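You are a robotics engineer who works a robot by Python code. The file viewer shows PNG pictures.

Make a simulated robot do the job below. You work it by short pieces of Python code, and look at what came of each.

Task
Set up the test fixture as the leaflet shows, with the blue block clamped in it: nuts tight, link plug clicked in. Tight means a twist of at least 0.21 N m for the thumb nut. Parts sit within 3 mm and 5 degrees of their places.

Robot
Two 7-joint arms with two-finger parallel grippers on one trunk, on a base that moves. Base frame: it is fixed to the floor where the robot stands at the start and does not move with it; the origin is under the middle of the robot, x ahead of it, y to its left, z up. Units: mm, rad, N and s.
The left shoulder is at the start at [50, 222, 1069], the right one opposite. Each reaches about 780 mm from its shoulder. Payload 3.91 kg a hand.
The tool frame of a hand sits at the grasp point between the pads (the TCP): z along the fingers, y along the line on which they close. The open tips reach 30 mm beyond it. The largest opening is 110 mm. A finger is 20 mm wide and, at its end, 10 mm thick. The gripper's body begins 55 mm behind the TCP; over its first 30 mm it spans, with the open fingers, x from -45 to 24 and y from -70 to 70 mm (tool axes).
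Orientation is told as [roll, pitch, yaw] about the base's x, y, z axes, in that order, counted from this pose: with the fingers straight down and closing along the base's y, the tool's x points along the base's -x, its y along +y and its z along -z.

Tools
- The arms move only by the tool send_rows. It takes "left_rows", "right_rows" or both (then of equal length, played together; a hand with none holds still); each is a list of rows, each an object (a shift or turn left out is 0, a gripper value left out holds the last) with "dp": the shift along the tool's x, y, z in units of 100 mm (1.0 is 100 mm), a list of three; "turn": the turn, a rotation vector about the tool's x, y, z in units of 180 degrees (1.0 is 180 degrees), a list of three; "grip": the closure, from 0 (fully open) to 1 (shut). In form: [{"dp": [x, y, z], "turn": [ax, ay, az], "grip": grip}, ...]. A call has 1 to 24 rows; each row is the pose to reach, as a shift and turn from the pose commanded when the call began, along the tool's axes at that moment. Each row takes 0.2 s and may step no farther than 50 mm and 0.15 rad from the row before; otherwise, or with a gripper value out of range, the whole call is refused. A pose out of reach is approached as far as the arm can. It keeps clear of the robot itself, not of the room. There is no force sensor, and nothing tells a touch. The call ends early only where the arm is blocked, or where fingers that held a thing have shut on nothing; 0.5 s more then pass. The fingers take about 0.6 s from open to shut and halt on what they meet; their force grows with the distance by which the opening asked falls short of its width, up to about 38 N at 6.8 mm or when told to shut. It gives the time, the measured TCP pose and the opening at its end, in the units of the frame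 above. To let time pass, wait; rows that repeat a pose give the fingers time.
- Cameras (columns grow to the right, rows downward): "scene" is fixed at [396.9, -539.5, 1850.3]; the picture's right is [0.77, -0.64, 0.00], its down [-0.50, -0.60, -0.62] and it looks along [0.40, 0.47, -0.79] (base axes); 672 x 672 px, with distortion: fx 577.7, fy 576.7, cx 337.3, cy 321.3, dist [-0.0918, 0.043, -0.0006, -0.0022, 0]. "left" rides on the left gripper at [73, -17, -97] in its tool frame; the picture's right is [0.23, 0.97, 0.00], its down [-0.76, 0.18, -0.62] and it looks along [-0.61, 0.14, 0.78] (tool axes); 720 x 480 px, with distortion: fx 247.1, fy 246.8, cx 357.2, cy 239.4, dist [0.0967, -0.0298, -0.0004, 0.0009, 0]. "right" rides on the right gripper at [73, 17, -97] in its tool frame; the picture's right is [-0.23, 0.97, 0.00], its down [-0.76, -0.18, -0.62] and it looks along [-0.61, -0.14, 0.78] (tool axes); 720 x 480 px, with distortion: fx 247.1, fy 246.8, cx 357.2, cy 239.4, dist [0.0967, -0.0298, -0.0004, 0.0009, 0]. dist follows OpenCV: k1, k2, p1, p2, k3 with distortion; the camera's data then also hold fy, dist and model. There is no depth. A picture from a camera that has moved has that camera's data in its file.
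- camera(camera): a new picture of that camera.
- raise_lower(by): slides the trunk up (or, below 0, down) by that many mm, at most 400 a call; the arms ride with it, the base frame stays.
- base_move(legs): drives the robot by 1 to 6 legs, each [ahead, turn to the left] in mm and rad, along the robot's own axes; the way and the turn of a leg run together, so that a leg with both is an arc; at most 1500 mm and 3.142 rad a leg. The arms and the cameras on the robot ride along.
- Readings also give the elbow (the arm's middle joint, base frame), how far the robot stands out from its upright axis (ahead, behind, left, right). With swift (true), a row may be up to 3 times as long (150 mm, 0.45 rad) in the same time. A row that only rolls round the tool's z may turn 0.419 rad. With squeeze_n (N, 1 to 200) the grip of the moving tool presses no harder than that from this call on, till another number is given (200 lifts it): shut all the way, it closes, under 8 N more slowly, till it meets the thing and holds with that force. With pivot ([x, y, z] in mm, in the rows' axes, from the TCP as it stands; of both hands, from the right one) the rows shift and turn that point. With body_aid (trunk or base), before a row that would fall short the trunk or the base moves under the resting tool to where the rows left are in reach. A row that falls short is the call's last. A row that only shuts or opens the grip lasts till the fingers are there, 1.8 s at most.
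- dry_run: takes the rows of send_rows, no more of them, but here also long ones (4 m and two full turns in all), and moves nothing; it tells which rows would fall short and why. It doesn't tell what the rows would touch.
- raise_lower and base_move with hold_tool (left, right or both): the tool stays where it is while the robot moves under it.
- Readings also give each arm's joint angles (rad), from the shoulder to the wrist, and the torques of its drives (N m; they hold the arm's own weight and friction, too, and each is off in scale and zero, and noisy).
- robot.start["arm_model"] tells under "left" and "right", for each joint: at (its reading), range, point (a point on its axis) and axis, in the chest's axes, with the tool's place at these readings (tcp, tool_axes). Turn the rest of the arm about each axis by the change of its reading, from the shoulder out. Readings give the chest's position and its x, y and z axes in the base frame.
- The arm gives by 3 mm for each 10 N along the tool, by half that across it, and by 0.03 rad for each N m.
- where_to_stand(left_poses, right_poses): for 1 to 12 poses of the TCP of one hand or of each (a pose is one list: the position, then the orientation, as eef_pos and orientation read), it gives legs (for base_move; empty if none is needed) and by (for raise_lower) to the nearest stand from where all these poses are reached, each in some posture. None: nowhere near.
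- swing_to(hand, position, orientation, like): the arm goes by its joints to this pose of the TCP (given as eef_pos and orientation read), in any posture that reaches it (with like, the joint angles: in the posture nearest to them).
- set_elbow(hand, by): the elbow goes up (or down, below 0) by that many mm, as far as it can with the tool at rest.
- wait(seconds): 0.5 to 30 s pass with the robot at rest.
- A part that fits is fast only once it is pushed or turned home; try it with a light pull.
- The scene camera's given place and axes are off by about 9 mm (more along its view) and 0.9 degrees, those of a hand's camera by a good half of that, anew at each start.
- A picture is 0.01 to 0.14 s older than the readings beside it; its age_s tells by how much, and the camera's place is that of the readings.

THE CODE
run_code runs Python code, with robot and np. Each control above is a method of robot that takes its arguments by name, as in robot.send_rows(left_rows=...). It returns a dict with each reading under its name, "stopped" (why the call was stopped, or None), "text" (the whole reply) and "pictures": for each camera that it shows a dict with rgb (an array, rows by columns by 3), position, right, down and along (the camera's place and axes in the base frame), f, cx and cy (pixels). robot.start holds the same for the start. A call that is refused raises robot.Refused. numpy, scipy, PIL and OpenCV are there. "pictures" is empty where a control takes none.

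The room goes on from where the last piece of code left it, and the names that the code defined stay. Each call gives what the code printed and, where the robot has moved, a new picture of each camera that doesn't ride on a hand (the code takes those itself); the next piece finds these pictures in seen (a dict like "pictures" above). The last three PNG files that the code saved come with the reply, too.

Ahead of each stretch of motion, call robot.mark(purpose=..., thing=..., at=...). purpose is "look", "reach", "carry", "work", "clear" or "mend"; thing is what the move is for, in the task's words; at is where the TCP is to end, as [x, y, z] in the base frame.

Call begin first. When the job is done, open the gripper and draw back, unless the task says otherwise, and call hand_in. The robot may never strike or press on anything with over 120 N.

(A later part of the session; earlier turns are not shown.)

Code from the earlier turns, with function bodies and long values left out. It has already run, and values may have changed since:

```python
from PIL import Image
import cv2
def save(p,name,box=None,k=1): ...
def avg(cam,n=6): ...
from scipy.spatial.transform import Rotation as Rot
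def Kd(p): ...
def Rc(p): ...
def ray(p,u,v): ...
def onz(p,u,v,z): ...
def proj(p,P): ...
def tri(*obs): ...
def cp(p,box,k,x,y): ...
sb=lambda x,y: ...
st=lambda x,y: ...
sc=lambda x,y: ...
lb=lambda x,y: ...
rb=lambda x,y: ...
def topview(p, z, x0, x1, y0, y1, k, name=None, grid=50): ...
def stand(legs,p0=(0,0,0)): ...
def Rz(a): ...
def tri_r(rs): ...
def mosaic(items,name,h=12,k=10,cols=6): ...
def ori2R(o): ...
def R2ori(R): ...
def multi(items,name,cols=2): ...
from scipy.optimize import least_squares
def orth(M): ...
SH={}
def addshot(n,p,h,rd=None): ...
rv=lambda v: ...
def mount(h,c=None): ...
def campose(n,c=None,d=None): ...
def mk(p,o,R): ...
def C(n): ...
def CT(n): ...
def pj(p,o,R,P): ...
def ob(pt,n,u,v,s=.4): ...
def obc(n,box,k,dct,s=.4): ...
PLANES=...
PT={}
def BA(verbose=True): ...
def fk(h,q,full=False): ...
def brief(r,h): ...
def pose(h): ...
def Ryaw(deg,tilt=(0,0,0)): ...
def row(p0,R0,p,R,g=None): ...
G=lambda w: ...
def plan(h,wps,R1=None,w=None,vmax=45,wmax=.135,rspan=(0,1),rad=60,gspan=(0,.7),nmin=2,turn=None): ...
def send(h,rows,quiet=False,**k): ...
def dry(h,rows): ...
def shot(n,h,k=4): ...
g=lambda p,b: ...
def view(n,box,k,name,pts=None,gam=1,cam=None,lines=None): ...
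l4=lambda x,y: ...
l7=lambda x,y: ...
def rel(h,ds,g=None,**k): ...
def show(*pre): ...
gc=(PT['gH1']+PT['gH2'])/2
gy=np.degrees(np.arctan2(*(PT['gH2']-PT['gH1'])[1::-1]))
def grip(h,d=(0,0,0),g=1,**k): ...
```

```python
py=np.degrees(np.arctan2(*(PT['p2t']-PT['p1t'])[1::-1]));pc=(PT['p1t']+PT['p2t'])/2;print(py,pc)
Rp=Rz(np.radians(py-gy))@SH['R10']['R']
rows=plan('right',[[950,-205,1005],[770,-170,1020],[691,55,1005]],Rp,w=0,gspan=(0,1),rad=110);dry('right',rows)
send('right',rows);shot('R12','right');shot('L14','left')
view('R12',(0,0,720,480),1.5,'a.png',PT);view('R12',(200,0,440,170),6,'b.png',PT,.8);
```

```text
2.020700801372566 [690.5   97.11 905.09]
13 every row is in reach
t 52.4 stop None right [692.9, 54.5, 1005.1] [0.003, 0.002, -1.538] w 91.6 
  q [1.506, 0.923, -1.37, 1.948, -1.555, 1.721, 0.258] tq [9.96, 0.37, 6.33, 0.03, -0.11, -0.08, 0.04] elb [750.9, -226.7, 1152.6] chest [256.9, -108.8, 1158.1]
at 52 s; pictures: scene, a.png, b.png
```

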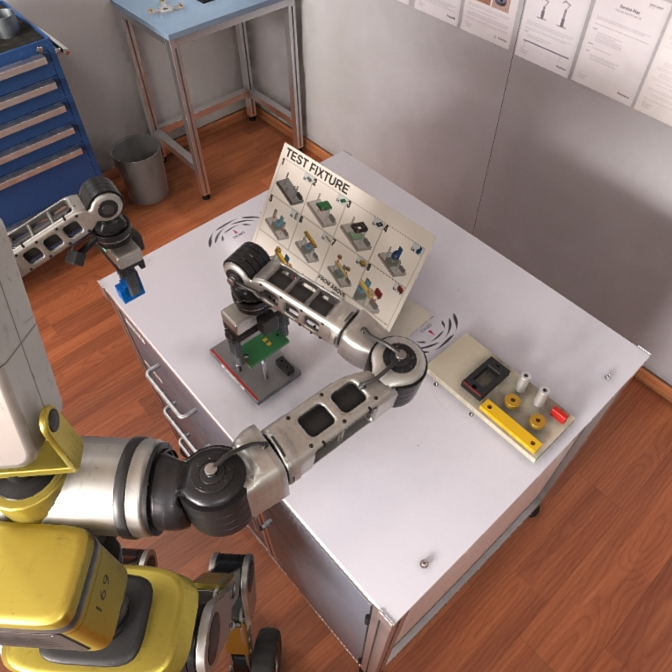

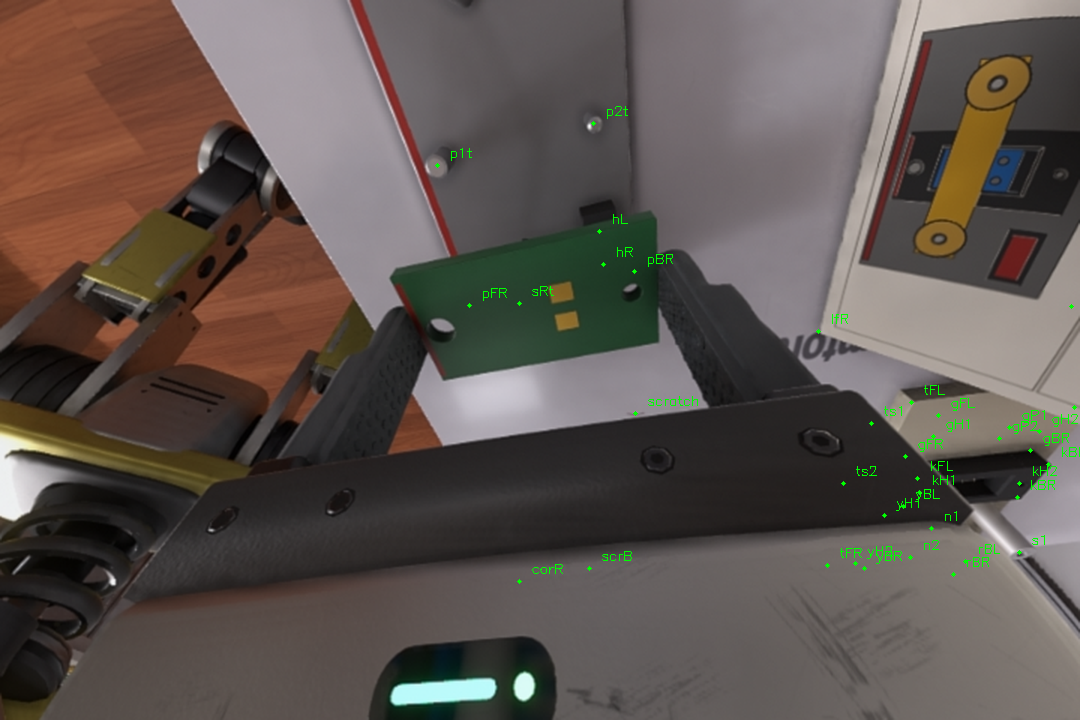

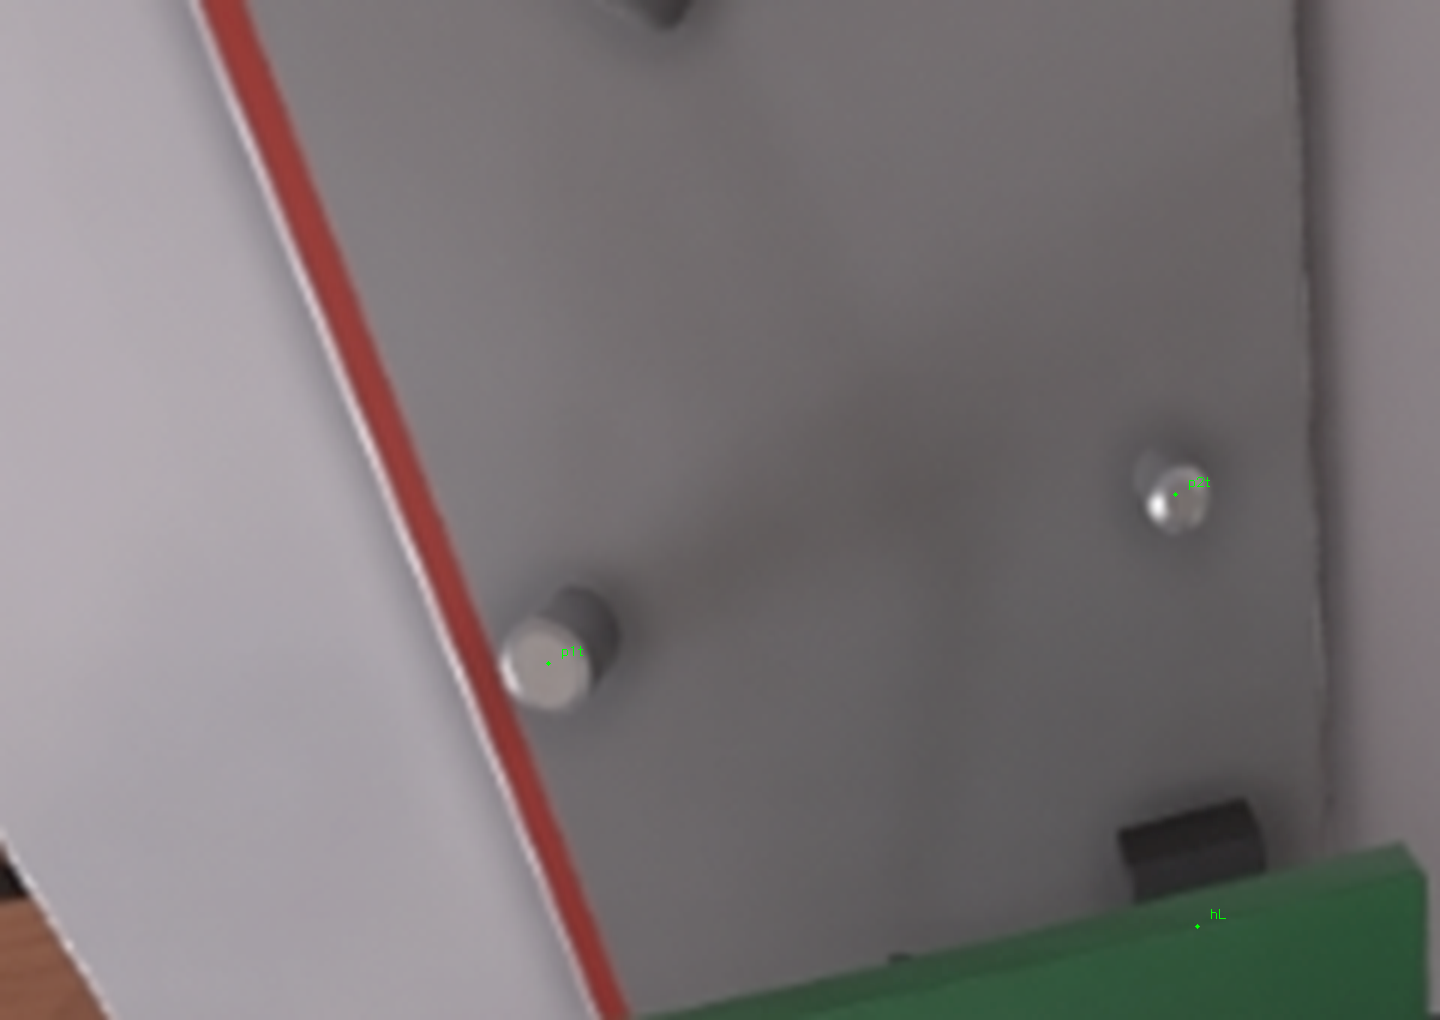

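```python
from scipy.ndimage import map_coordinates,gaussian_filter
def seg(a,b,n=12,m=.06): t=np.linspace(m,1-m,n)[:,None];a=np.array(a,float);b=np.array(b,float);d=(b-a)/np.linalg.norm(b-a);return np.hstack([a+t*(b-a),np.tile(d,(n,1))])
def circ(c,r,n=16,a0=0,a1=360):
    a=np.radians(np.linspace(a0,a1,n,endpoint=(a1-a0)<360));return np.c_[c[0]+r*np.cos(a),c[1]+r*np.sin(a),np.full(n,c[2]),-np.sin(a),np.cos(a),np.zeros(n)]
def silh(c,r,z0,z1,o,n=8):
    d=np.array(o[:2])-c[:2];D=np.linalg.norm(d);a=np.arctan2(d[1],d[0]);b=np.arccos(min(1,r/D))
    return np.vstack([seg([c[0]+r*np.cos(a+s*b),c[1]+r*np.sin(a+s*b),z0],[c[0]+r*np.cos(a+s*b),c[1]+r*np.sin(a+s*b),z1],n) for s in(1,-1)])
def rect(x0,x1,y0,y1,z,n=12): return np.vstack([seg([x0,y0,z],[x0,y1,z],n),seg([x1,y0,z],[x1,y1,z],n),seg([x0,y0,z],[x1,y0,z],n),seg([x0,y1,z],[x1,y1,z],n)])
def xf(E,t,R): return np.hstack([E[:,:3]@R.T+t,E[:,3:]@R.T])
_IM={}
def findedge(p,o,R,E,w=2.5,thr=3):
    key=id(p['rgb'])
    if key not in _IM:_IM[key]=(p['rgb'],[gaussian_filter(p['rgb'][...,k].astype(float),.6) for k in range(3)])
    ch=_IM[key][1];uv=pj(p,o,R,E[:,:3]);t=pj(p,o,R,E[:,:3]+.05*E[:,3:])-uv;t/=np.linalg.norm(t,axis=1)[:,None]+1e-12;nn=np.c_[-t[:,1],t[:,0]]
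    s=np.arange(-w-.5,w+.51,.125);g2=0
    for c in ch:
        pr=np.mean([map_coordinates(c,[(uv[:,1]+k*t[:,1])[:,None]+s*nn[:,1:],(uv[:,0]+k*t[:,0])[:,None]+s*nn[:,:1]],order=1,mode='nearest') for k in(-.8,0,.8)],0)
        g2=g2+(pr[:,8:]-pr[:,:-8])**2
    g=np.sqrt(g2/3);s=s[4:-4];i=g.argmax(1);mx=g.max(1)
    wt=np.clip(g-.6*mx[:,None],0,None)*(np.abs(s[None]-s[i][:,None])<1.3);off=(wt*s).sum(1)/(wt.sum(1)+1e-9)
    Q=(E[:,:3]-o)@R.T
    ok=(mx>thr)&(i>2)&(i<len(s)-3)&(uv[:,0]>3)&(uv[:,0]<p['rgb'].shape[1]-4)&(uv[:,1]>3)&(uv[:,1]<p['rgb'].shape[0]-4)&(Q[:,2]>0)&((Q[:,0]**2+Q[:,1]**2)<3*Q[:,2]**2)
    return uv+off[:,None]*nn,nn,ok
def hitbox(o,P,lo,hi):
    d=P-o;d=np.where(np.abs(d)<1e-9,1e-9,d);t0=(np.array(lo)-o)/d;t1=(np.array(hi)-o)/d
    a=np.minimum(t0,t1).max(1);b=np.maximum(t0,t1).min(1);return (a<b)&(b>0)&(a<.995)
def tool(n,d=None):
    s=SH[n];d=s['d'] if d is None else d;return s['t']+d[:3],rv(d[3:])@s['R']
def handmask(n,Pw,boxes=()):
    h=SH[n]['h']
    if h=='scene':return np.ones(len(Pw),bool)
    t,R=tool(n);P=(Pw-t)@R;o=mount(h)[0];w=SH[n]['rd'][h+'_grip_width']/2
    bx=[([-30,-72,-90],[20,72,-53]),([-11.5,w-1.5,-60],[11.5,w+12,31.5]),([-11.5,-w-12,-60],[11.5,-w+1.5,31.5]),([-13,w,-60],[13,w+18,8]),([-13,-w-18,-60],[13,-w,8])]+list(boxes)
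    return ~np.any([hitbox(o,P,*b) for b in bx],0)
def dots(p,box,k,name,sets,gam=.8):
    im=Image.fromarray(p['rgb']).crop(box);im=np.array(im.resize((int(im.width*k),int(im.height*k)),Image.LANCZOS));im=(255*(im/255.)**gam).astype(np.uint8)
    for uv,col in sets:
        for u,v in (uv+.5-box[:2])*k:
            if abs(u)<1e4 and abs(v)<1e4: cv2.circle(im,(int(u),int(v)),2,col,-1)
    Image.fromarray(im).save(name)
# plate model
PM=dict(x=690.5,y=97.1,z=883.5,yaw=2.0,hx=54.7,hy=84.8,st0=-53.5,st1=-49.5,px=37.,r1=5.,r2=3.,ph=21.,sx=-8.7,sy=52.,sr=3.6,tr=4.,sh=71.,kx=34.7,ky=-58.4,ka=10.,kb=20.,kh=17.,hd=9.5,hr=2.3)
def PF(m=None): m=m or PM;return np.array([m['x'],m['y'],m['z']]),Rz(np.radians(m['yaw']))
def plateE(m,o,parts='all'):
    t,R=PF(m);ol=R.T@(o-t);E={}
    E['rim']=rect(-m['hx'],m['hx'],-m['hy'],m['hy'],0,24)
    E['stripe']=np.vstack([seg([m['st1'],-80,0],[m['st1'],80,0],30,.02)])
    for nm,c,r in(('p1',[-m['px'],0],m['r1']),('p2',[m['px'],0],m['r2'])):
        a=np.degrees(np.arctan2(c[1]-ol[1],c[0]-ol[0]));E[nm]=np.vstack([circ(c+[m['ph']],r,12,a-90,a+90),silh(np.array(c),r,3,m['ph']-1,ol,5)])
    for nm,c in(('sL',[m['sx'],m['sy']]),('sR',[m['sx'],-m['sy']])):
        a=np.degrees(np.arctan2(c[1]-ol[1],c[0]-ol[0]));E[nm]=np.vstack([circ(c+[m['sh']],m['tr'],12,a-90,a+90),silh(np.array(c),m['tr'],m['sh']-14,m['sh']-1,ol,5)]);E[nm+'s']=silh(np.array(c),m['sr'],3,50,ol,8)
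    E['sock']=rect(m['kx']-m['ka'],m['kx']+m['ka'],m['ky']-m['kb'],m['ky']+m['kb'],m['kh'],8)
    E['holes']=np.vstack([circ([m['kx'],m['ky']+s*m['hd'],m['kh']],m['hr'],10) for s in(1,-1)])
    return xf(np.vstack([v for k,v in E.items() if parts=='all' or k in parts]),t,R)
def fitplate(shots,free=(),boxes={},parts='all',draw=None,w0=2.5,wbox=()):
    free=list(free);sc6=np.array([1,1,1,.001,.001,.001]);x=np.r_[[PM[k] for k in free],np.concatenate([SH[n]['d']/sc6 for n in shots])];m0=dict(PM)
    def un(x): return dict(PM,**dict(zip(free,x))),{n:x[len(free)+6*i:][:6]*sc6 for i,n in enumerate(shots)}
    for it in range(3):
        m,d=un(x);D={}
        for n in shots:
            o,R=campose(n,None,d[n]);E=plateE(m,o,parts);uv,nn,ok=findedge(SH[n]['p'],o,R,E,w0 if it==0 else 1.5);ok&=handmask(n,E[:,:3],boxes.get(n,()))
            t_,R_=PF(m)
            for b in wbox: ok&=~hitbox(R_.T@(o-t_),(E[:,:3]-t_)@R_,*b)
            D[n]=uv,nn,ok
        def f(x,sep=False):
            m,d=un(x);res=[]
            for n in shots:
                o,R=campose(n,None,d[n]);uv,nn,ok=D[n];res.append((((pj(SH[n]['p'],o,R,plateE(m,o,parts)[:,:3])-uv)*nn).sum(1))[ok]/.6)
            if sep:return res
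            return np.concatenate(res+[d[n]/np.array([.4,.4,.4,.001,.001,.001])/1.5 for n in shots]+[np.array([(m[k]-m0[k])/1.5 for k in free])])
        x=least_squares(f,x,loss='soft_l1',f_scale=.6).x
    m,d=un(x);PM.update(m)
    for n,e in zip(shots,f(x,True)):
        SH[n]['d']=d[n];print(n,len(e),'med px',np.round(np.median(np.abs(e))*.6,2),d[n]/sc6)
    if draw:
        n,box,k,name=draw;o,R=campose(n);uv,nn,ok=D[n];dots(SH[n]['p'],box,k,name,[(pj(SH[n]['p'],o,R,plateE(PM,o,parts)[:,:3])[ok],(0,255,0)),(uv[ok],(0,0,255))])
obc('R12',(200,0),6,dict(p1t=(547,666),p2t=(1179,499)));BA(False)
BB=([-26,-47,23],[26,47,33])
fitplate(['L1','L2','L3','L12','L13','R1','R12'],free=PM.keys(),boxes={'R12':[BB]},draw=('R12',(200,0,440,170),6,'a.png'))
print({k:round(v,2) for k,v in PM.items()})
fitplate(['L3'],draw=('L3',(180,50,320,230),7,'b.png'))
```

```text
rms 0.4720162109301037
scene [ -4.34  -0.97   0.81 -14.1    7.29  -0.19]
left [-3.83  1.77 -0.2  -6.25  7.11  3.24]
right [-2.53  1.25  0.7  -0.81  0.94  9.08]
L1 235 med px 0.2 [ 0.21  1.46  0.28 -6.97  0.58 -2.52]
L2 93 med px 0.18 [-0.01 -0.38  0.26 -0.26  0.09 -0.28]
L3 177 med px 0.19 [ 0.2  -0.06 -0.26 -0.68  0.39  1.73]
L12 243 med px 0.14 [-0.02  0.23  0.46 -3.62  0.3   0.33]
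L13 246 med px 0.14 [-0.11 -0.25 -0.42 -4.46  0.65  0.15]
R1 81 med px 0.11 [-0.18  0.25 -0.01  0.51  0.92  0.44]
R12 75 med px 0.27 [-0.16 -0.16 -1.2  -0.26  0.28  0.12]
{'x': np.float64(690.99), 'y': np.float64(96.57), 'z': np.float64(885.3), 'yaw': np.float64(1.89), 'hx': np.float64(53.8), 'hy': np.float64(84.81), 'st0': np.float64(-53.5), 'st1': np.float64(-49.19), 'px': np.float64(37.13), 'r1': np.float64(4.93), 'r2': np.float64(2.47), 'ph': np.float64(20.81), 'sx': np.float64(-8.23), 'sy': np.float64(52.24), 'sr': np.float64(3.64), 'tr': np.float64(3.85), 'sh': np.float64(69.67), 'kx': np.float64(34.43), 'ky': np.float64(-58.03), 'ka': np.float64(9.13), 'kb': np.float64(19.88), 'kh': np.float64(16.24), 'hd': np.float64(9.5), 'hr': np.float64(2.1)}
L3 182 med px 0.17 [ 0.24 -0.06 -0.25 -0.68  0.5   1.78]
at 52 s; pictures: a.png, b.png
```

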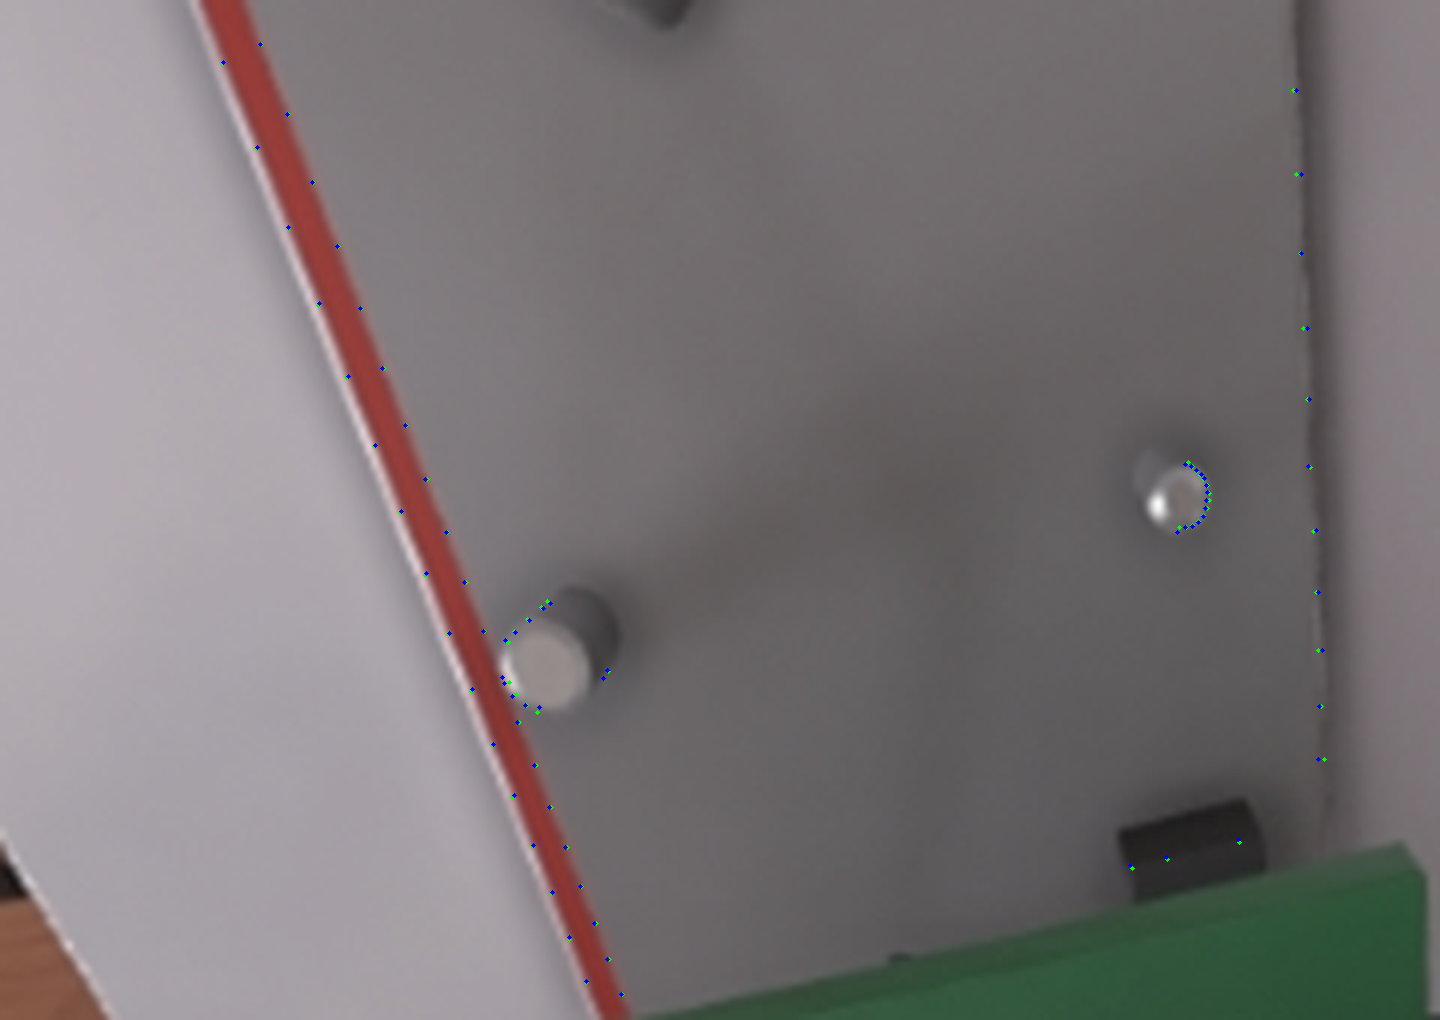

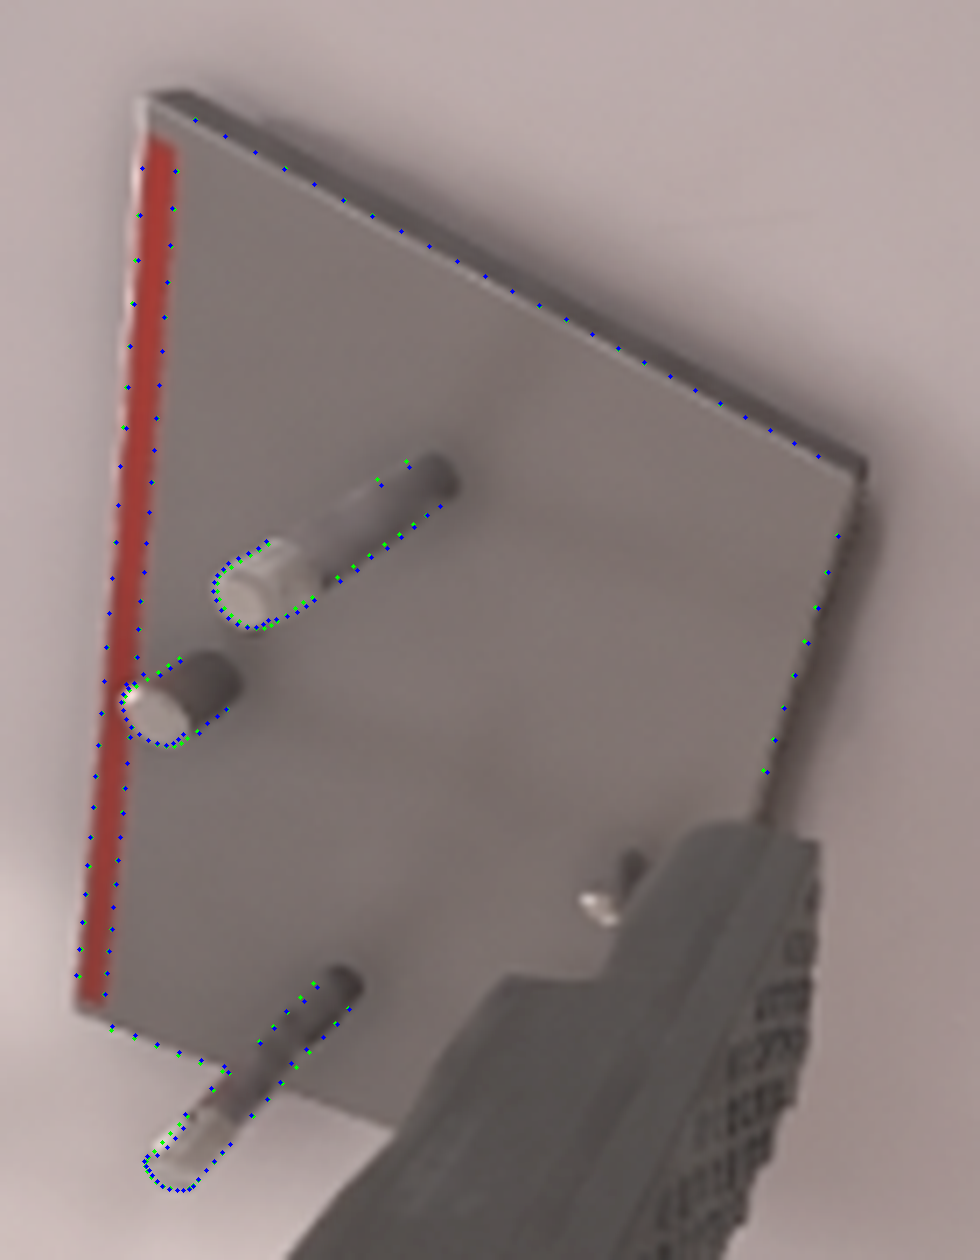

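```python
PM.update(x=690.5,y=97.1,z=883.8,st0=-53.5,hx=54.5,hyr=84.8,hy=84.8,sh=70.5,ph=21,r2=3.)
def plateE(m,o,parts='all'):
    t,R=PF(m);ol=R.T@(o-t);E={}
    E['rim']=np.vstack([seg([m['hx'],-84,0],[m['hx'],84,0],14),seg([-50,m['hy'],0],[54,m['hy'],0],12),seg([-50,-m['hyr'],0],[54,-m['hyr'],0],12)])
    E['stripe']=np.vstack([seg([m[k],-80,.2],[m[k],80,.2],14,.02) for k in('st0','st1')])
    for nm,c,r in(('p1',[-m['px'],0],m['r1']),('p2',[m['px'],0],m['r2'])):
        a=np.degrees(np.arctan2(c[1]-ol[1],c[0]-ol[0]));E[nm]=np.vstack([circ(c+[m['ph']],r,12,a-110,a+110),silh(np.array(c),r,3,m['ph']-1,ol,5)])
    for nm,c in(('sL',[m['sx'],m['sy']]),('sR',[m['sx'],-m['sy']])):
        a=np.degrees(np.arctan2(c[1]-ol[1],c[0]-ol[0]));E[nm]=np.vstack([circ(c+[m['sh']],m['tr'],12,a-90,a+90),silh(np.array(c),m['tr'],m['sh']-14,m['sh']-1,ol,5)]);E[nm+'s']=silh(np.array(c),m['sr'],3,50,ol,6)
    E['sock']=rect(m['kx']-m['ka'],m['kx']+m['ka'],m['ky']-m['kb'],m['ky']+m['kb'],m['kh'],6)
    E['holes']=np.vstack([circ([m['kx'],m['ky']+s*m['hd'],m['kh']],m['hr'],10) for s in(1,-1)])
    return xf(np.vstack([v for k,v in E.items() if parts=='all' or k in parts]),t,R)
def rob(e,c=.4): return np.sign(e)*c*np.sqrt(np.log1p((e/c)**2))
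def fitplate(shots,free=(),boxes={},parts='all',draw=None,w0=2.5,wbox=()):
    free=list(free);sc6=np.array([1,1,1,.001,.001,.001]);x=np.r_[[PM[k] for k in free],np.zeros(6*len(shots))];m0=dict(PM)
    def un(x): return dict(PM,**dict(zip(free,map(float,x)))),{n:x[len(free)+6*i:][:6]*sc6 for i,n in enumerate(shots)}
    for it in range(3):
        m,d=un(x);D={}
        for n in shots:
            o,R=campose(n,None,d[n]);E=plateE(m,o,parts);uv,nn,ok=findedge(SH[n]['p'],o,R,E,w0 if it==0 else 1.5);ok&=handmask(n,E[:,:3],boxes.get(n,()))
            t_,R_=PF(m)
            for b in list(wbox)+[([m['kx']-9,m['ky']-19.5,0],[m['kx']+9,m['ky']+19.5,m['kh']-.5])]: ok&=~hitbox(R_.T@(o-t_),(E[:,:3]-t_)@R_,*b)
            D[n]=uv,nn,ok
        def f(x,sep=False):
            m,d=un(x);res=[]
            for n in shots:
                o,R=campose(n,None,d[n]);uv,nn,ok=D[n];res.append(rob((((pj(SH[n]['p'],o,R,plateE(m,o,parts)[:,:3])-uv)*nn).sum(1))[ok])/.6)
            if sep:return res
            return np.concatenate(res+[d[n]/np.array([.45,.45,.45,.001,.001,.001]) for n in shots]+[np.array([(m[k]-m0[k])/1.5 for k in free])])
        x=least_squares(f,x,diff_step=None,x_scale=1.,jac='2-point').x
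    m,d=un(x);PM.update(m)
    for n,e in zip(shots,f(x,True)):
        SH[n]['d']=d[n];print(n,len(e),'med px',np.round(np.median(np.abs(e))*.6,2),d[n]/sc6)
    if draw:
        n,box,k,name=draw;o,R=campose(n);uv,nn,ok=D[n];dots(SH[n]['p'],box,k,name,[(uv[ok],(0,0,255)),(pj(SH[n]['p'],o,R,plateE(PM,o,parts)[:,:3])[ok],(0,255,0))])
fitplate(['S','L1','L2','L3','L11','L12','L13','R1','R12'],free=PM.keys(),boxes={'R12':[BB]})
print({k:round(v,2) for k,v in PM.items()})
def fitpart(p,o,R,model,x0,sig,w0=3,mask=None,draw=None,its=3,thr=3):
    x=np.array(x0,float);x0=x.copy()
    for it in range(its):
        E=model(x);uv,nn,ok=findedge(p,o,R,E,w0 if it<its-2 else 1.5,thr)
        if mask: ok&=mask(E[:,:3])
        f=lambda x:np.r_[rob(((pj(p,o,R,model(x)[:,:3])-uv)*nn).sum(1)[ok],1.5 if it<its-2 else .4)/.5,(x-x0)/sig]
        x=least_squares(f,x).x
    print('  n',ok.sum(),'/',len(ok),'med px',np.round(np.median(np.abs(f(x)[:ok.sum()]))*.5,2),'x',x)
    if draw: dots(p,*draw,[(uv[ok],(0,0,255)),(pj(p,o,R,model(x)[:,:3]),(0,255,0))])
    return x
RPT=Ryaw(-90).T   # part axes in tool axes, nominal
def inhand(x,RP=None): return x[:3],rv(np.radians(x[3:6]))@(RPT if RP is None else RP)
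def boardE(x):
    E=np.vstack([seg([-45.8,-24.6,0],[45.8,-24.6,0],20),seg([-45.8,24.6,-x[8]],[45.8,24.6,-x[8]],20),seg([-45.8,24.6,0],[45.8,24.6,0],10),seg([45.8,12,0],[45.8,24,0],5),seg([45.8,-24,0],[45.8,-16,0],4),circ([-37,0,0],x[6],24),circ([37,0,0],x[7],24),rect(8,16,2.2,10.2,.2,3),rect(8,16,-10.2,-2.2,.2,3)])
    return xf(E,*inhand(x))
for n in('R10','R11','R12'): xb=fitpart(SH[n]['p'],*mount('right'),boardE,[0,0,24.5,0,0,0,5.4,3.4,6],[2,2,1,.5,.5,1,1,1,1],draw=((240,125,460,265),6,'a.png'))
```

```text
S 175 med px 0.17 [-0. -0. -0.  0.  0.  0.]
L1 184 med px 0.21 [ 0.15 -0.32 -0.08 -0.76  0.19 -0.77]
L2 73 med px 0.18 [ 0.06 -0.41  0.03 -0.57 -0.14 -0.15]
L3 134 med px 0.18 [ 0.55  0.05 -0.26  0.16 -0.53  0.37]
L11 172 med px 0.14 [-0.56 -0.38  0.22 -1.16  0.06 -0.25]
L12 170 med px 0.13 [-0.12  0.08  0.13 -0.33 -0.01  0.05]
L13 179 med px 0.15 [-0.34 -0.35 -0.24 -0.09  0.37 -0.19]
R1 60 med px 0.12 [-0.44  0.04 -0.25 -0.41  0.94  0.69]
R12 51 med px 0.25 [ 0.4   0.21 -0.36  0.   -0.23 -0.14]
{'x': 690.87, 'y': 96.48, 'z': 883.85, 'yaw': 1.83, 'hx': 54.37, 'hy': 84.95, 'st0': -53.62, 'st1': -49.03, 'px': 37.16, 'r1': 4.96, 'r2': 2.48, 'ph': 20.98, 'sx': -8.09, 'sy': 52.37, 'sr': 3.6, 'tr': 3.93, 'sh': 70.19, 'kx': 34.68, 'ky': -57.81, 'ka': 9.04, 'kb': 19.79, 'kh': 16.38, 'hd': 9.47, 'hr': 2.13, 'hyr': 84.46}
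  n 128 / 131 med px 0.17 x [-0.52 -0.28 24.12  0.22 -0.23 -0.08  5.38  3.26  8.52]
  n 126 / 131 med px 0.15 x [-0.81 -0.27 24.48  0.09 -0.05 -0.15  5.5   3.37  8.21]
  n 120 / 131 med px 0.13 x [-0.56 -0.21 24.46  0.22 -0.21 -0.18  5.5   3.36  7.68]
at 52 s; pictures: a.png
```

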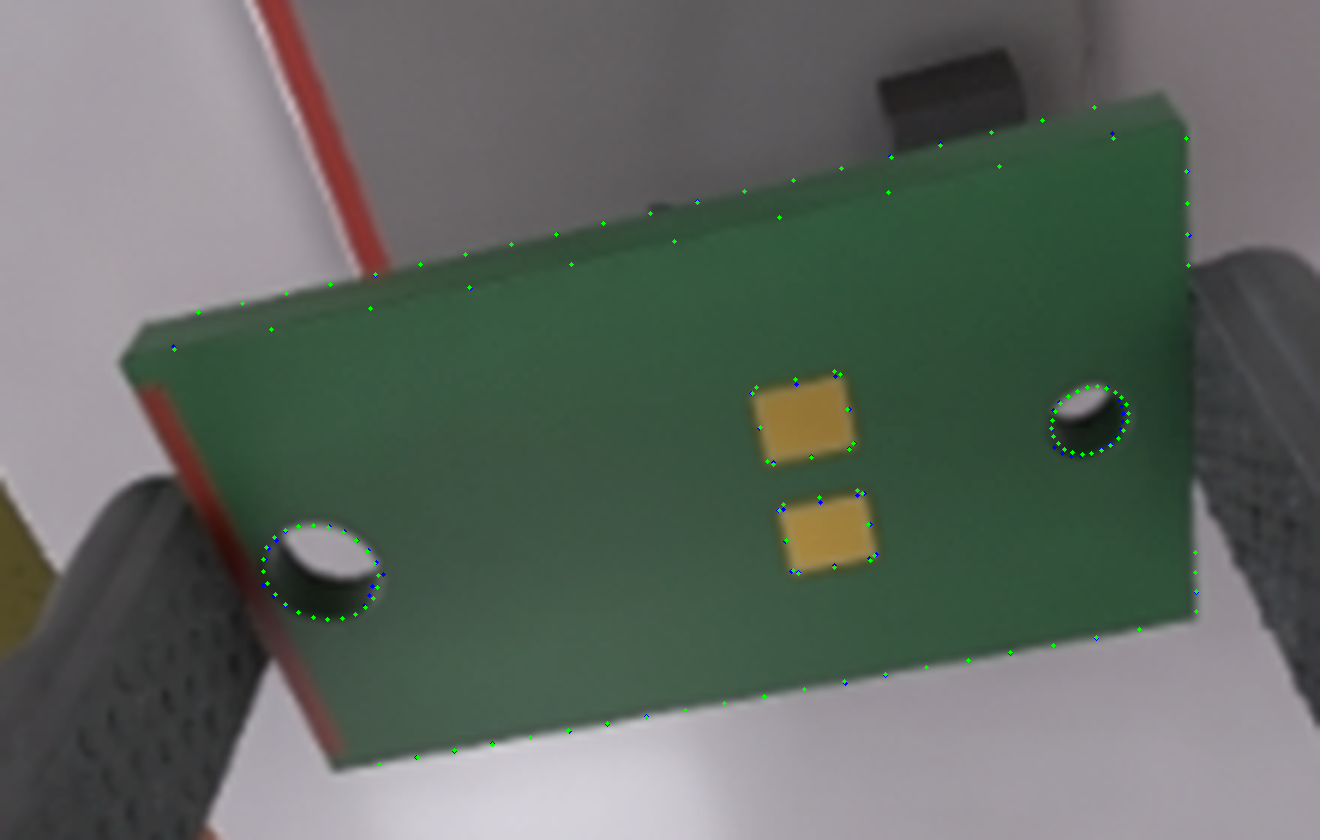

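```python
def goal(x,P,RP=None,yaw=0):
    # tool pose that puts the part's origin at plate point P
    tp,Rp=PF();a,A=inhand(x,RP);Rw=Rp@Rz(np.radians(yaw));Rt=Rw@A.T;return tp+Rp@np.array(P,float)-Rt@a,Rt
def where(n,x,RP=None):
    t,R=tool(n);a,A=inhand(x,RP);tp,Rp=PF();return Rp.T@(t+R@a-tp),np.degrees(Rot.from_matrix(Rp.T@R@A).as_rotvec())
tg,Rt=goal(xb,[0,0,21+4+8]);print(tg)
send('right',plan('right',[[tg[0],tg[1],1000],tg],Rt,w=0,gspan=(0,1),rad=12,vmax=22));shot('R13','right');shot('L15','left')
fitplate(['R13'],boxes={'R13':[BB]},draw=('R13',(150,0,520,320),4,'a.png'))
xb=fitpart(SH['R13']['p'],*mount('right'),boardE,xb,[2,2,1,.5,.5,1,1,1,1]);print(where('R13',xb))
view('L15',(0,115,240,315),5,'b.png');
```

```text
[690.97  96.95 941.32]
t 54.1 stop None right [689.2, 96.5, 941.5] [0.003, 0.002, -1.538] w 91.6 
  q [1.415, 0.787, -1.463, 1.812, -1.681, 1.592, 0.253] tq [10.87, 1.26, 6.2, 0.44, -0.06, -0.08, -0.09] elb [750.2, -187.1, 1129.3] chest [256.9, -108.6, 1158.5]
R13 101 med px 0.19 [ 0.01  0.88 -1.19 -0.44 -0.1  -0.39]
  n 121 / 131 med px 0.15 x [-0.45 -0.3  24.13  0.24 -0.2  -0.15  5.34  3.28  7.84]
(array([-1.67,  0.55, 32.75]), array([-0.07,  0.11,  0.17]))
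at 54 s; pictures: scene, a.png, b.png
```

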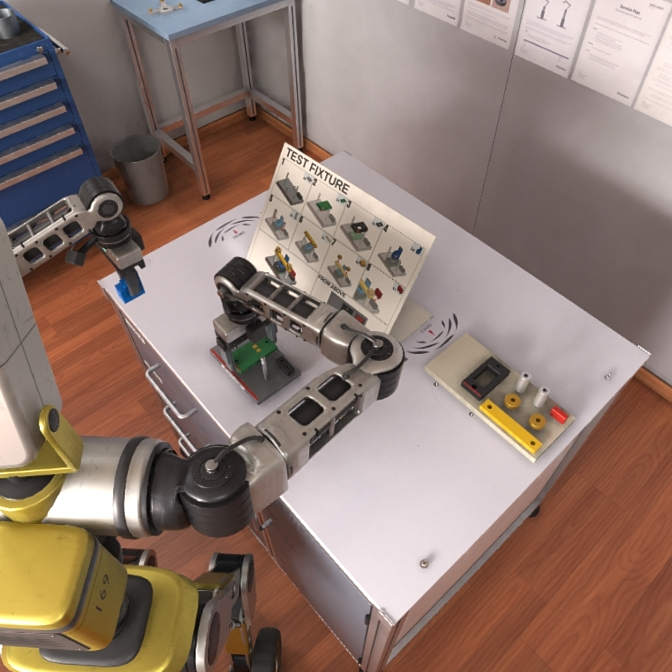

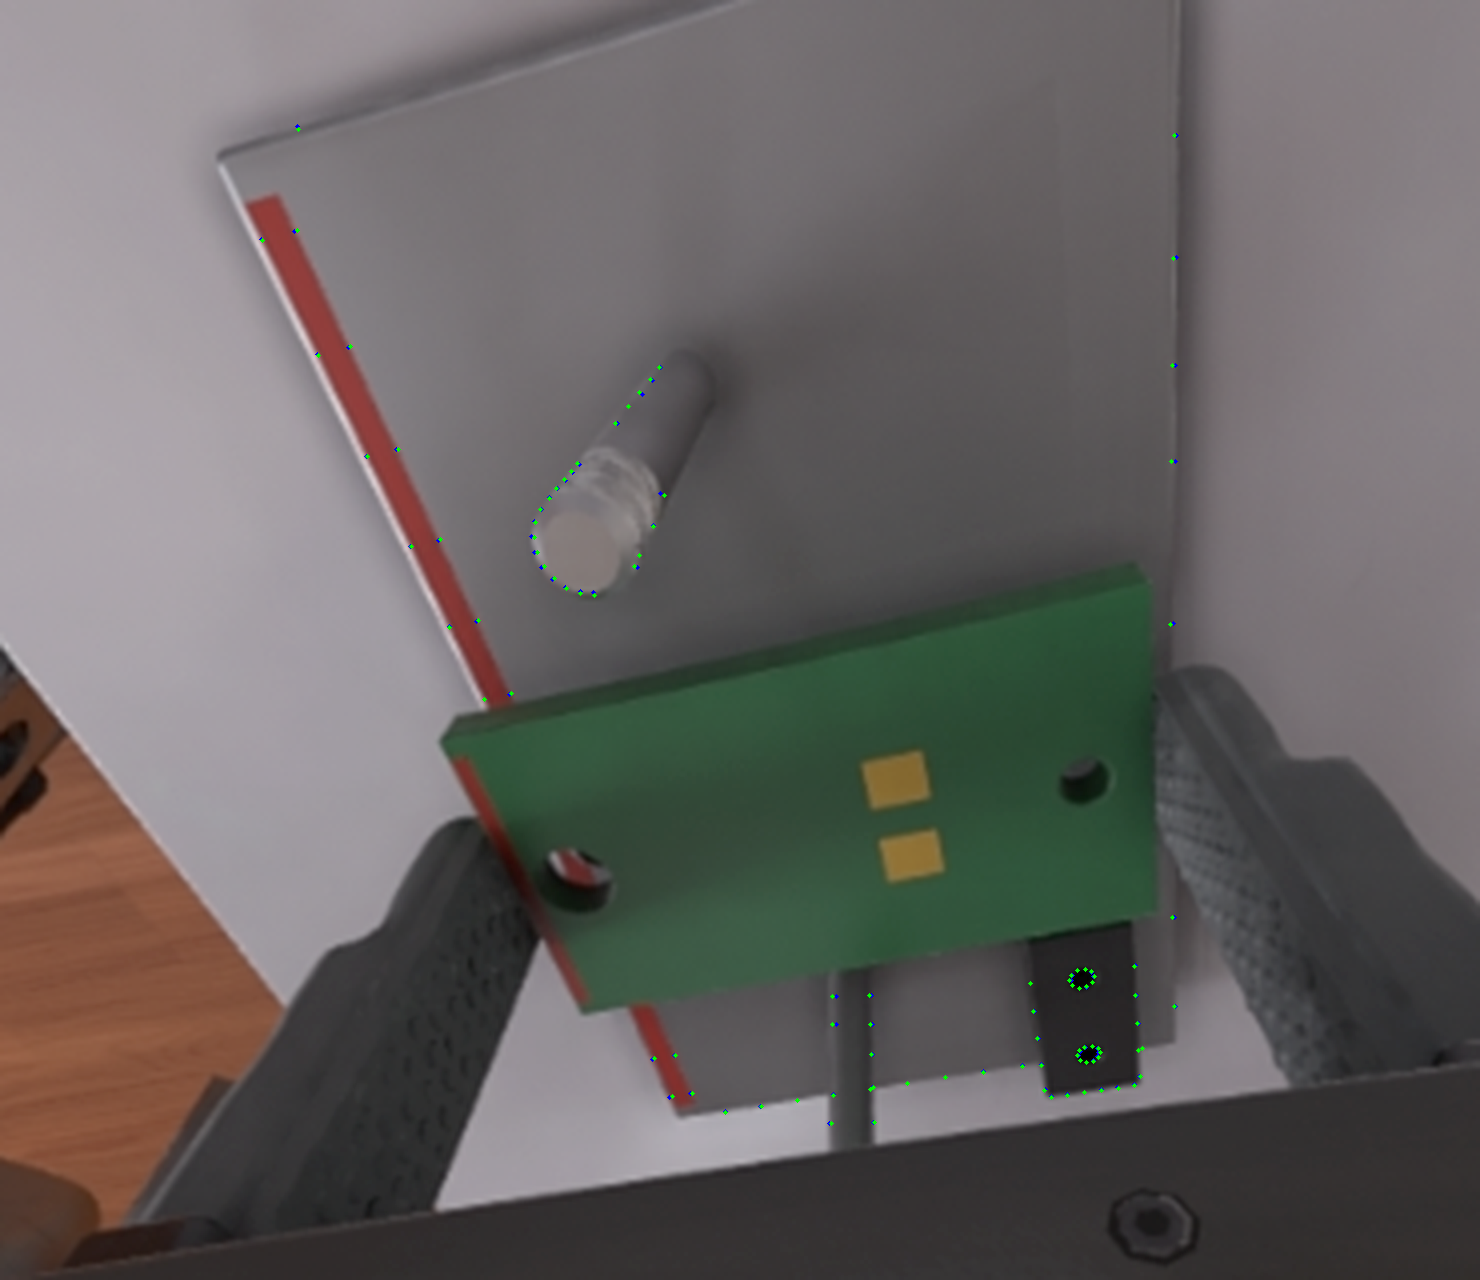

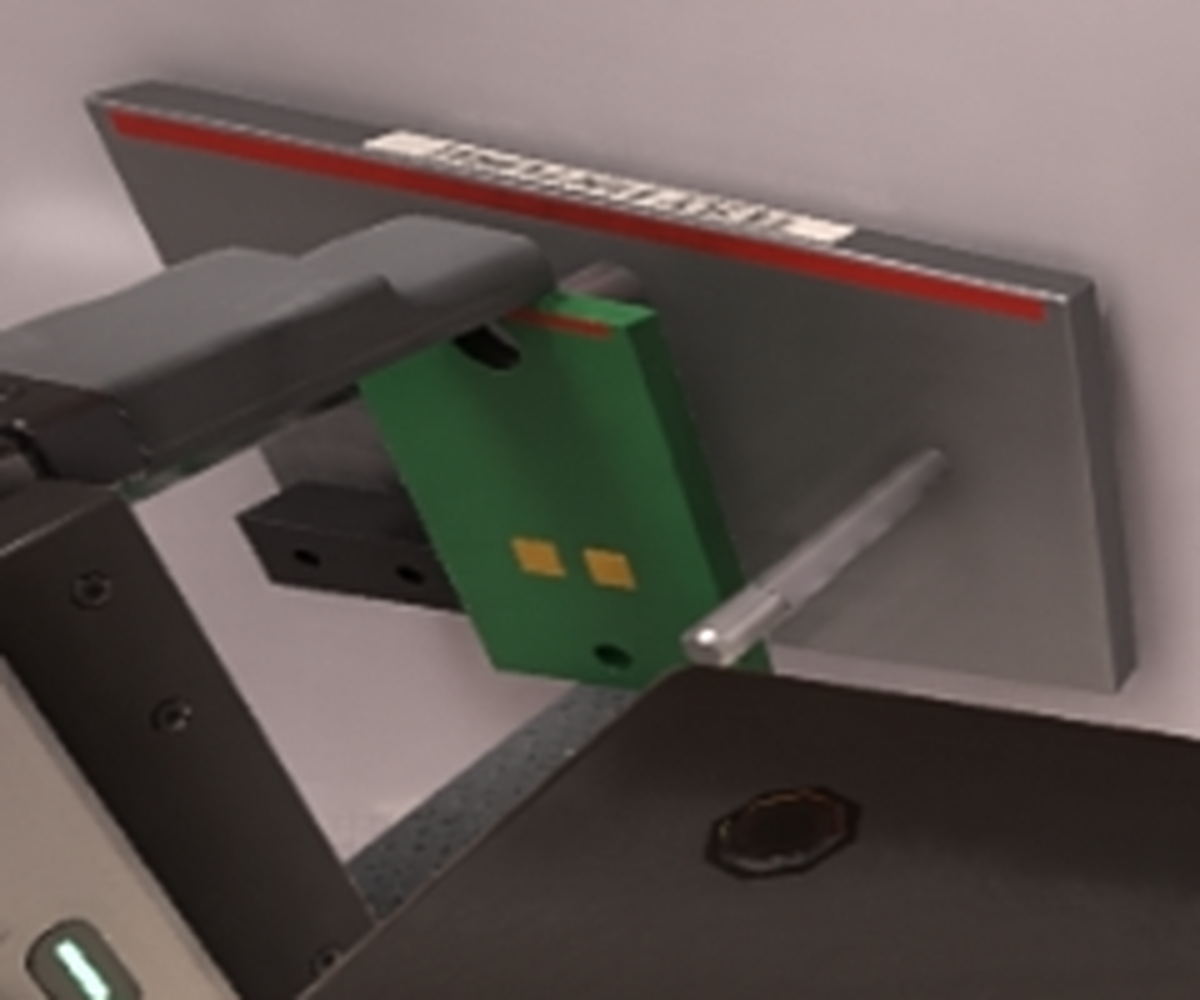

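```python
def fine(h,dP,drot=(0,0,0),n=1,g=1,piv=None,**k):
    # shift and turn given in plate axes
    _,R0=pose(h);Rp=PF()[1];d=R0.T@Rp@np.array(dP,float)/100;w=R0.T@Rp@np.array(drot,float)/180
    if piv is not None:k['pivot']=[float(v) for v in piv]
    return send(h,[dict(dp=(d*(i+1)/n).tolist(),turn=(w*(i+1)/n).tolist(),**({} if g is None else {'grip':g})) for i in range(n)],**k)
def cross(nl,model_local,w):
    # fit a part's pose (plate axes) in another camera
    fitplate([nl],w0=2.);tp,Rp=PF()
    return fitpart(SH[nl]['p'],*campose(nl),lambda x:xf(xf(model_local,x[:3],rv(np.radians(x[3:6]))),tp,Rp),np.r_[w[0],w[1]],[1,1,.4,.2,.2,.4],w0=2,mask=lambda P:handmask(nl,P))
fine('right',[1.67,-.55,-1.8],[0,0,-.17]);shot('R14','right');shot('L16','left')
fitplate(['R14'],boxes={'R14':[BB]})
xb=fitpart(SH['R14']['p'],*mount('right'),boardE,xb,[2,2,1,.5,.5,1,1,1,1]);w=where('R14',xb);print(w)
BL=np.vstack([seg([-20,-24.6,0],[45.8,-24.6,0],20),seg([-45.8,24.6,-8],[15,24.6,-8],20),seg([45.8,-24,0],[45.8,0,0],8),circ([37,0,0],3.3,12),rect(8,16,2.2,10.2,.2,3),rect(8,16,-10.2,-2.2,.2,3)])
cross('L16',BL,w)
view('R14',(250,130,450,260),6,'a.png');
```

```text
t 54.6 stop None right [690.8, 95.4, 938.9] [0.001, 0.005, -1.546] w 91.6 
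  q [1.41, 0.791, -1.464, 1.812, -1.686, 1.587, 0.258] tq [10.41, 1.18, 6.05, 0.39, -0.05, 0.09, 0.05] elb [750.9, -187.7, 1126.3] chest [256.9, -108.7, 1158.5]
R14 97 med px 0.16 [ 0.32  1.09 -0.96 -0.73 -0.29 -0.04]
  n 118 / 131 med px 0.14 x [-0.59 -0.28 24.33  0.11 -0.35 -0.18  5.36  3.15  8.  ]
(array([-0.62, -0.29, 30.25]), array([-0.12, -0.05, -0.22]))
L16 135 med px 0.15 [-0.29 -0.39 -0.26 -0.31  0.59 -0.13]
  n 75 / 84 med px 0.19 x [-0.91 -0.64 30.1  -0.03  0.02 -0.02]
at 55 s; pictures: scene, a.png
```

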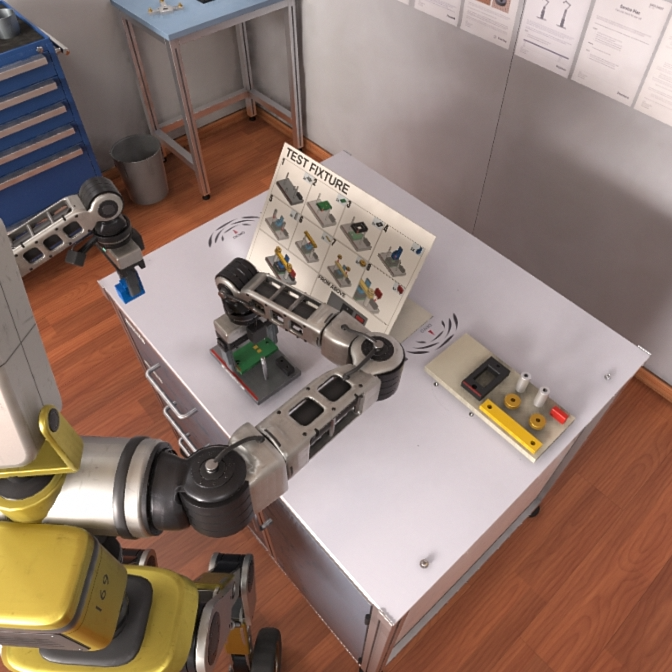

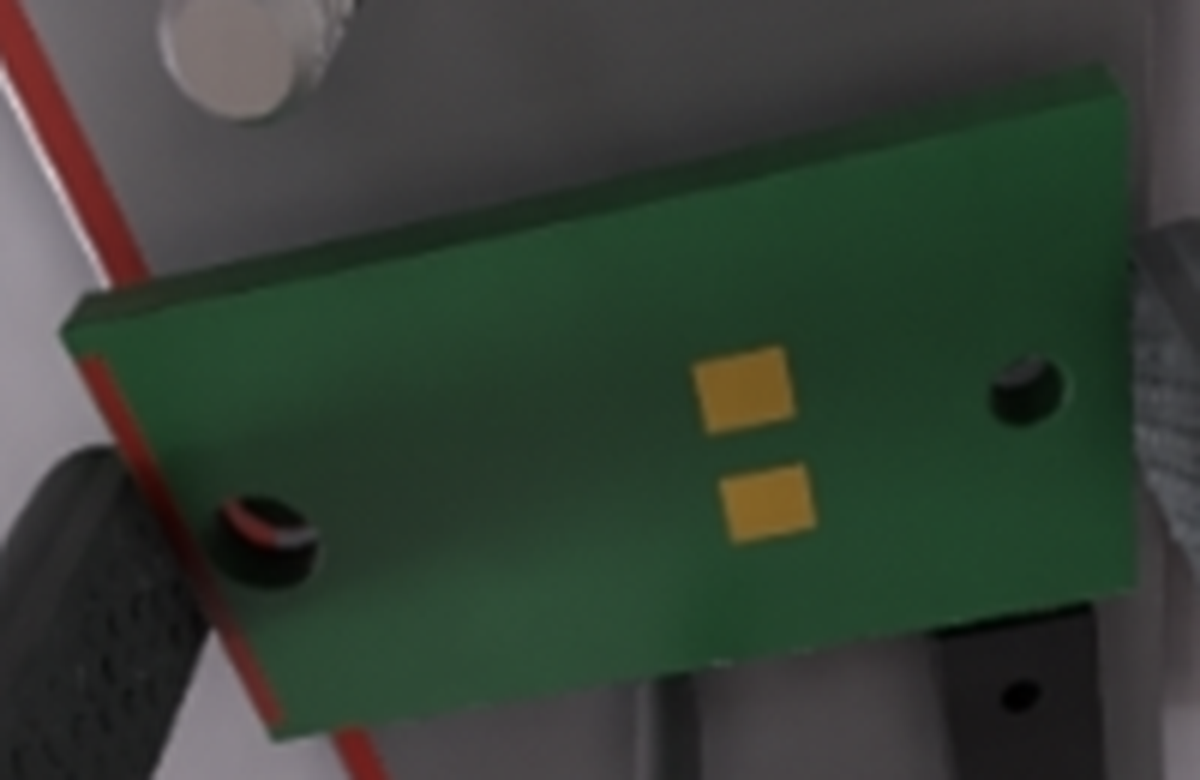

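```python
def fpath(h,ds,drot=(0,0,0),g=1,**k):
    _,R0=pose(h);Rp=PF()[1];w=R0.T@Rp@np.array(drot,float)/180
    return send(h,[dict(dp=(R0.T@Rp@np.array(d,float)/100).tolist(),turn=w.tolist(),**({} if g is None else {'grip':g})) for d in ds],**k)
fpath('right',[[.7,.4,0],[.7,.4,-1.5],[.7,.4,-3.5],[.7,.4,-6]],[0,0,.1]);shot('R15','right')
fitplate(['R15'],boxes={'R15':[BB]})
xb=fitpart(SH['R15']['p'],*mount('right'),boardE,xb,[2,2,2,.5,.5,1,1,1,1]);w=where('R15',xb);print(w)
view('R15',(250,130,450,260),6,'a.png',gam=.7);
```

```text
t 55.6 stop None right [691.4, 96.6, 933.9] [0.001, 0.003, -1.546] w 91.6 
  q [1.4, 0.787, -1.468, 1.803, -1.695, 1.576, 0.253] tq [11.0, 0.8, 5.84, -0.36, -0.17, 0.07, 0.02] elb [751.4, -186.9, 1121.2] chest [256.9, -108.6, 1158.4]
R15 100 med px 0.22 [-0.02  0.26 -1.08 -0.47 -0.26 -0.57]
  n 118 / 131 med px 0.2 x [-0.64 -0.15 24.71 -0.41 -0.59 -0.18  3.83  2.87  7.73]
(array([ 0.34,  0.37, 24.29]), array([-0.41, -0.46, -0.28]))
at 56 s; pictures: scene, a.png
```

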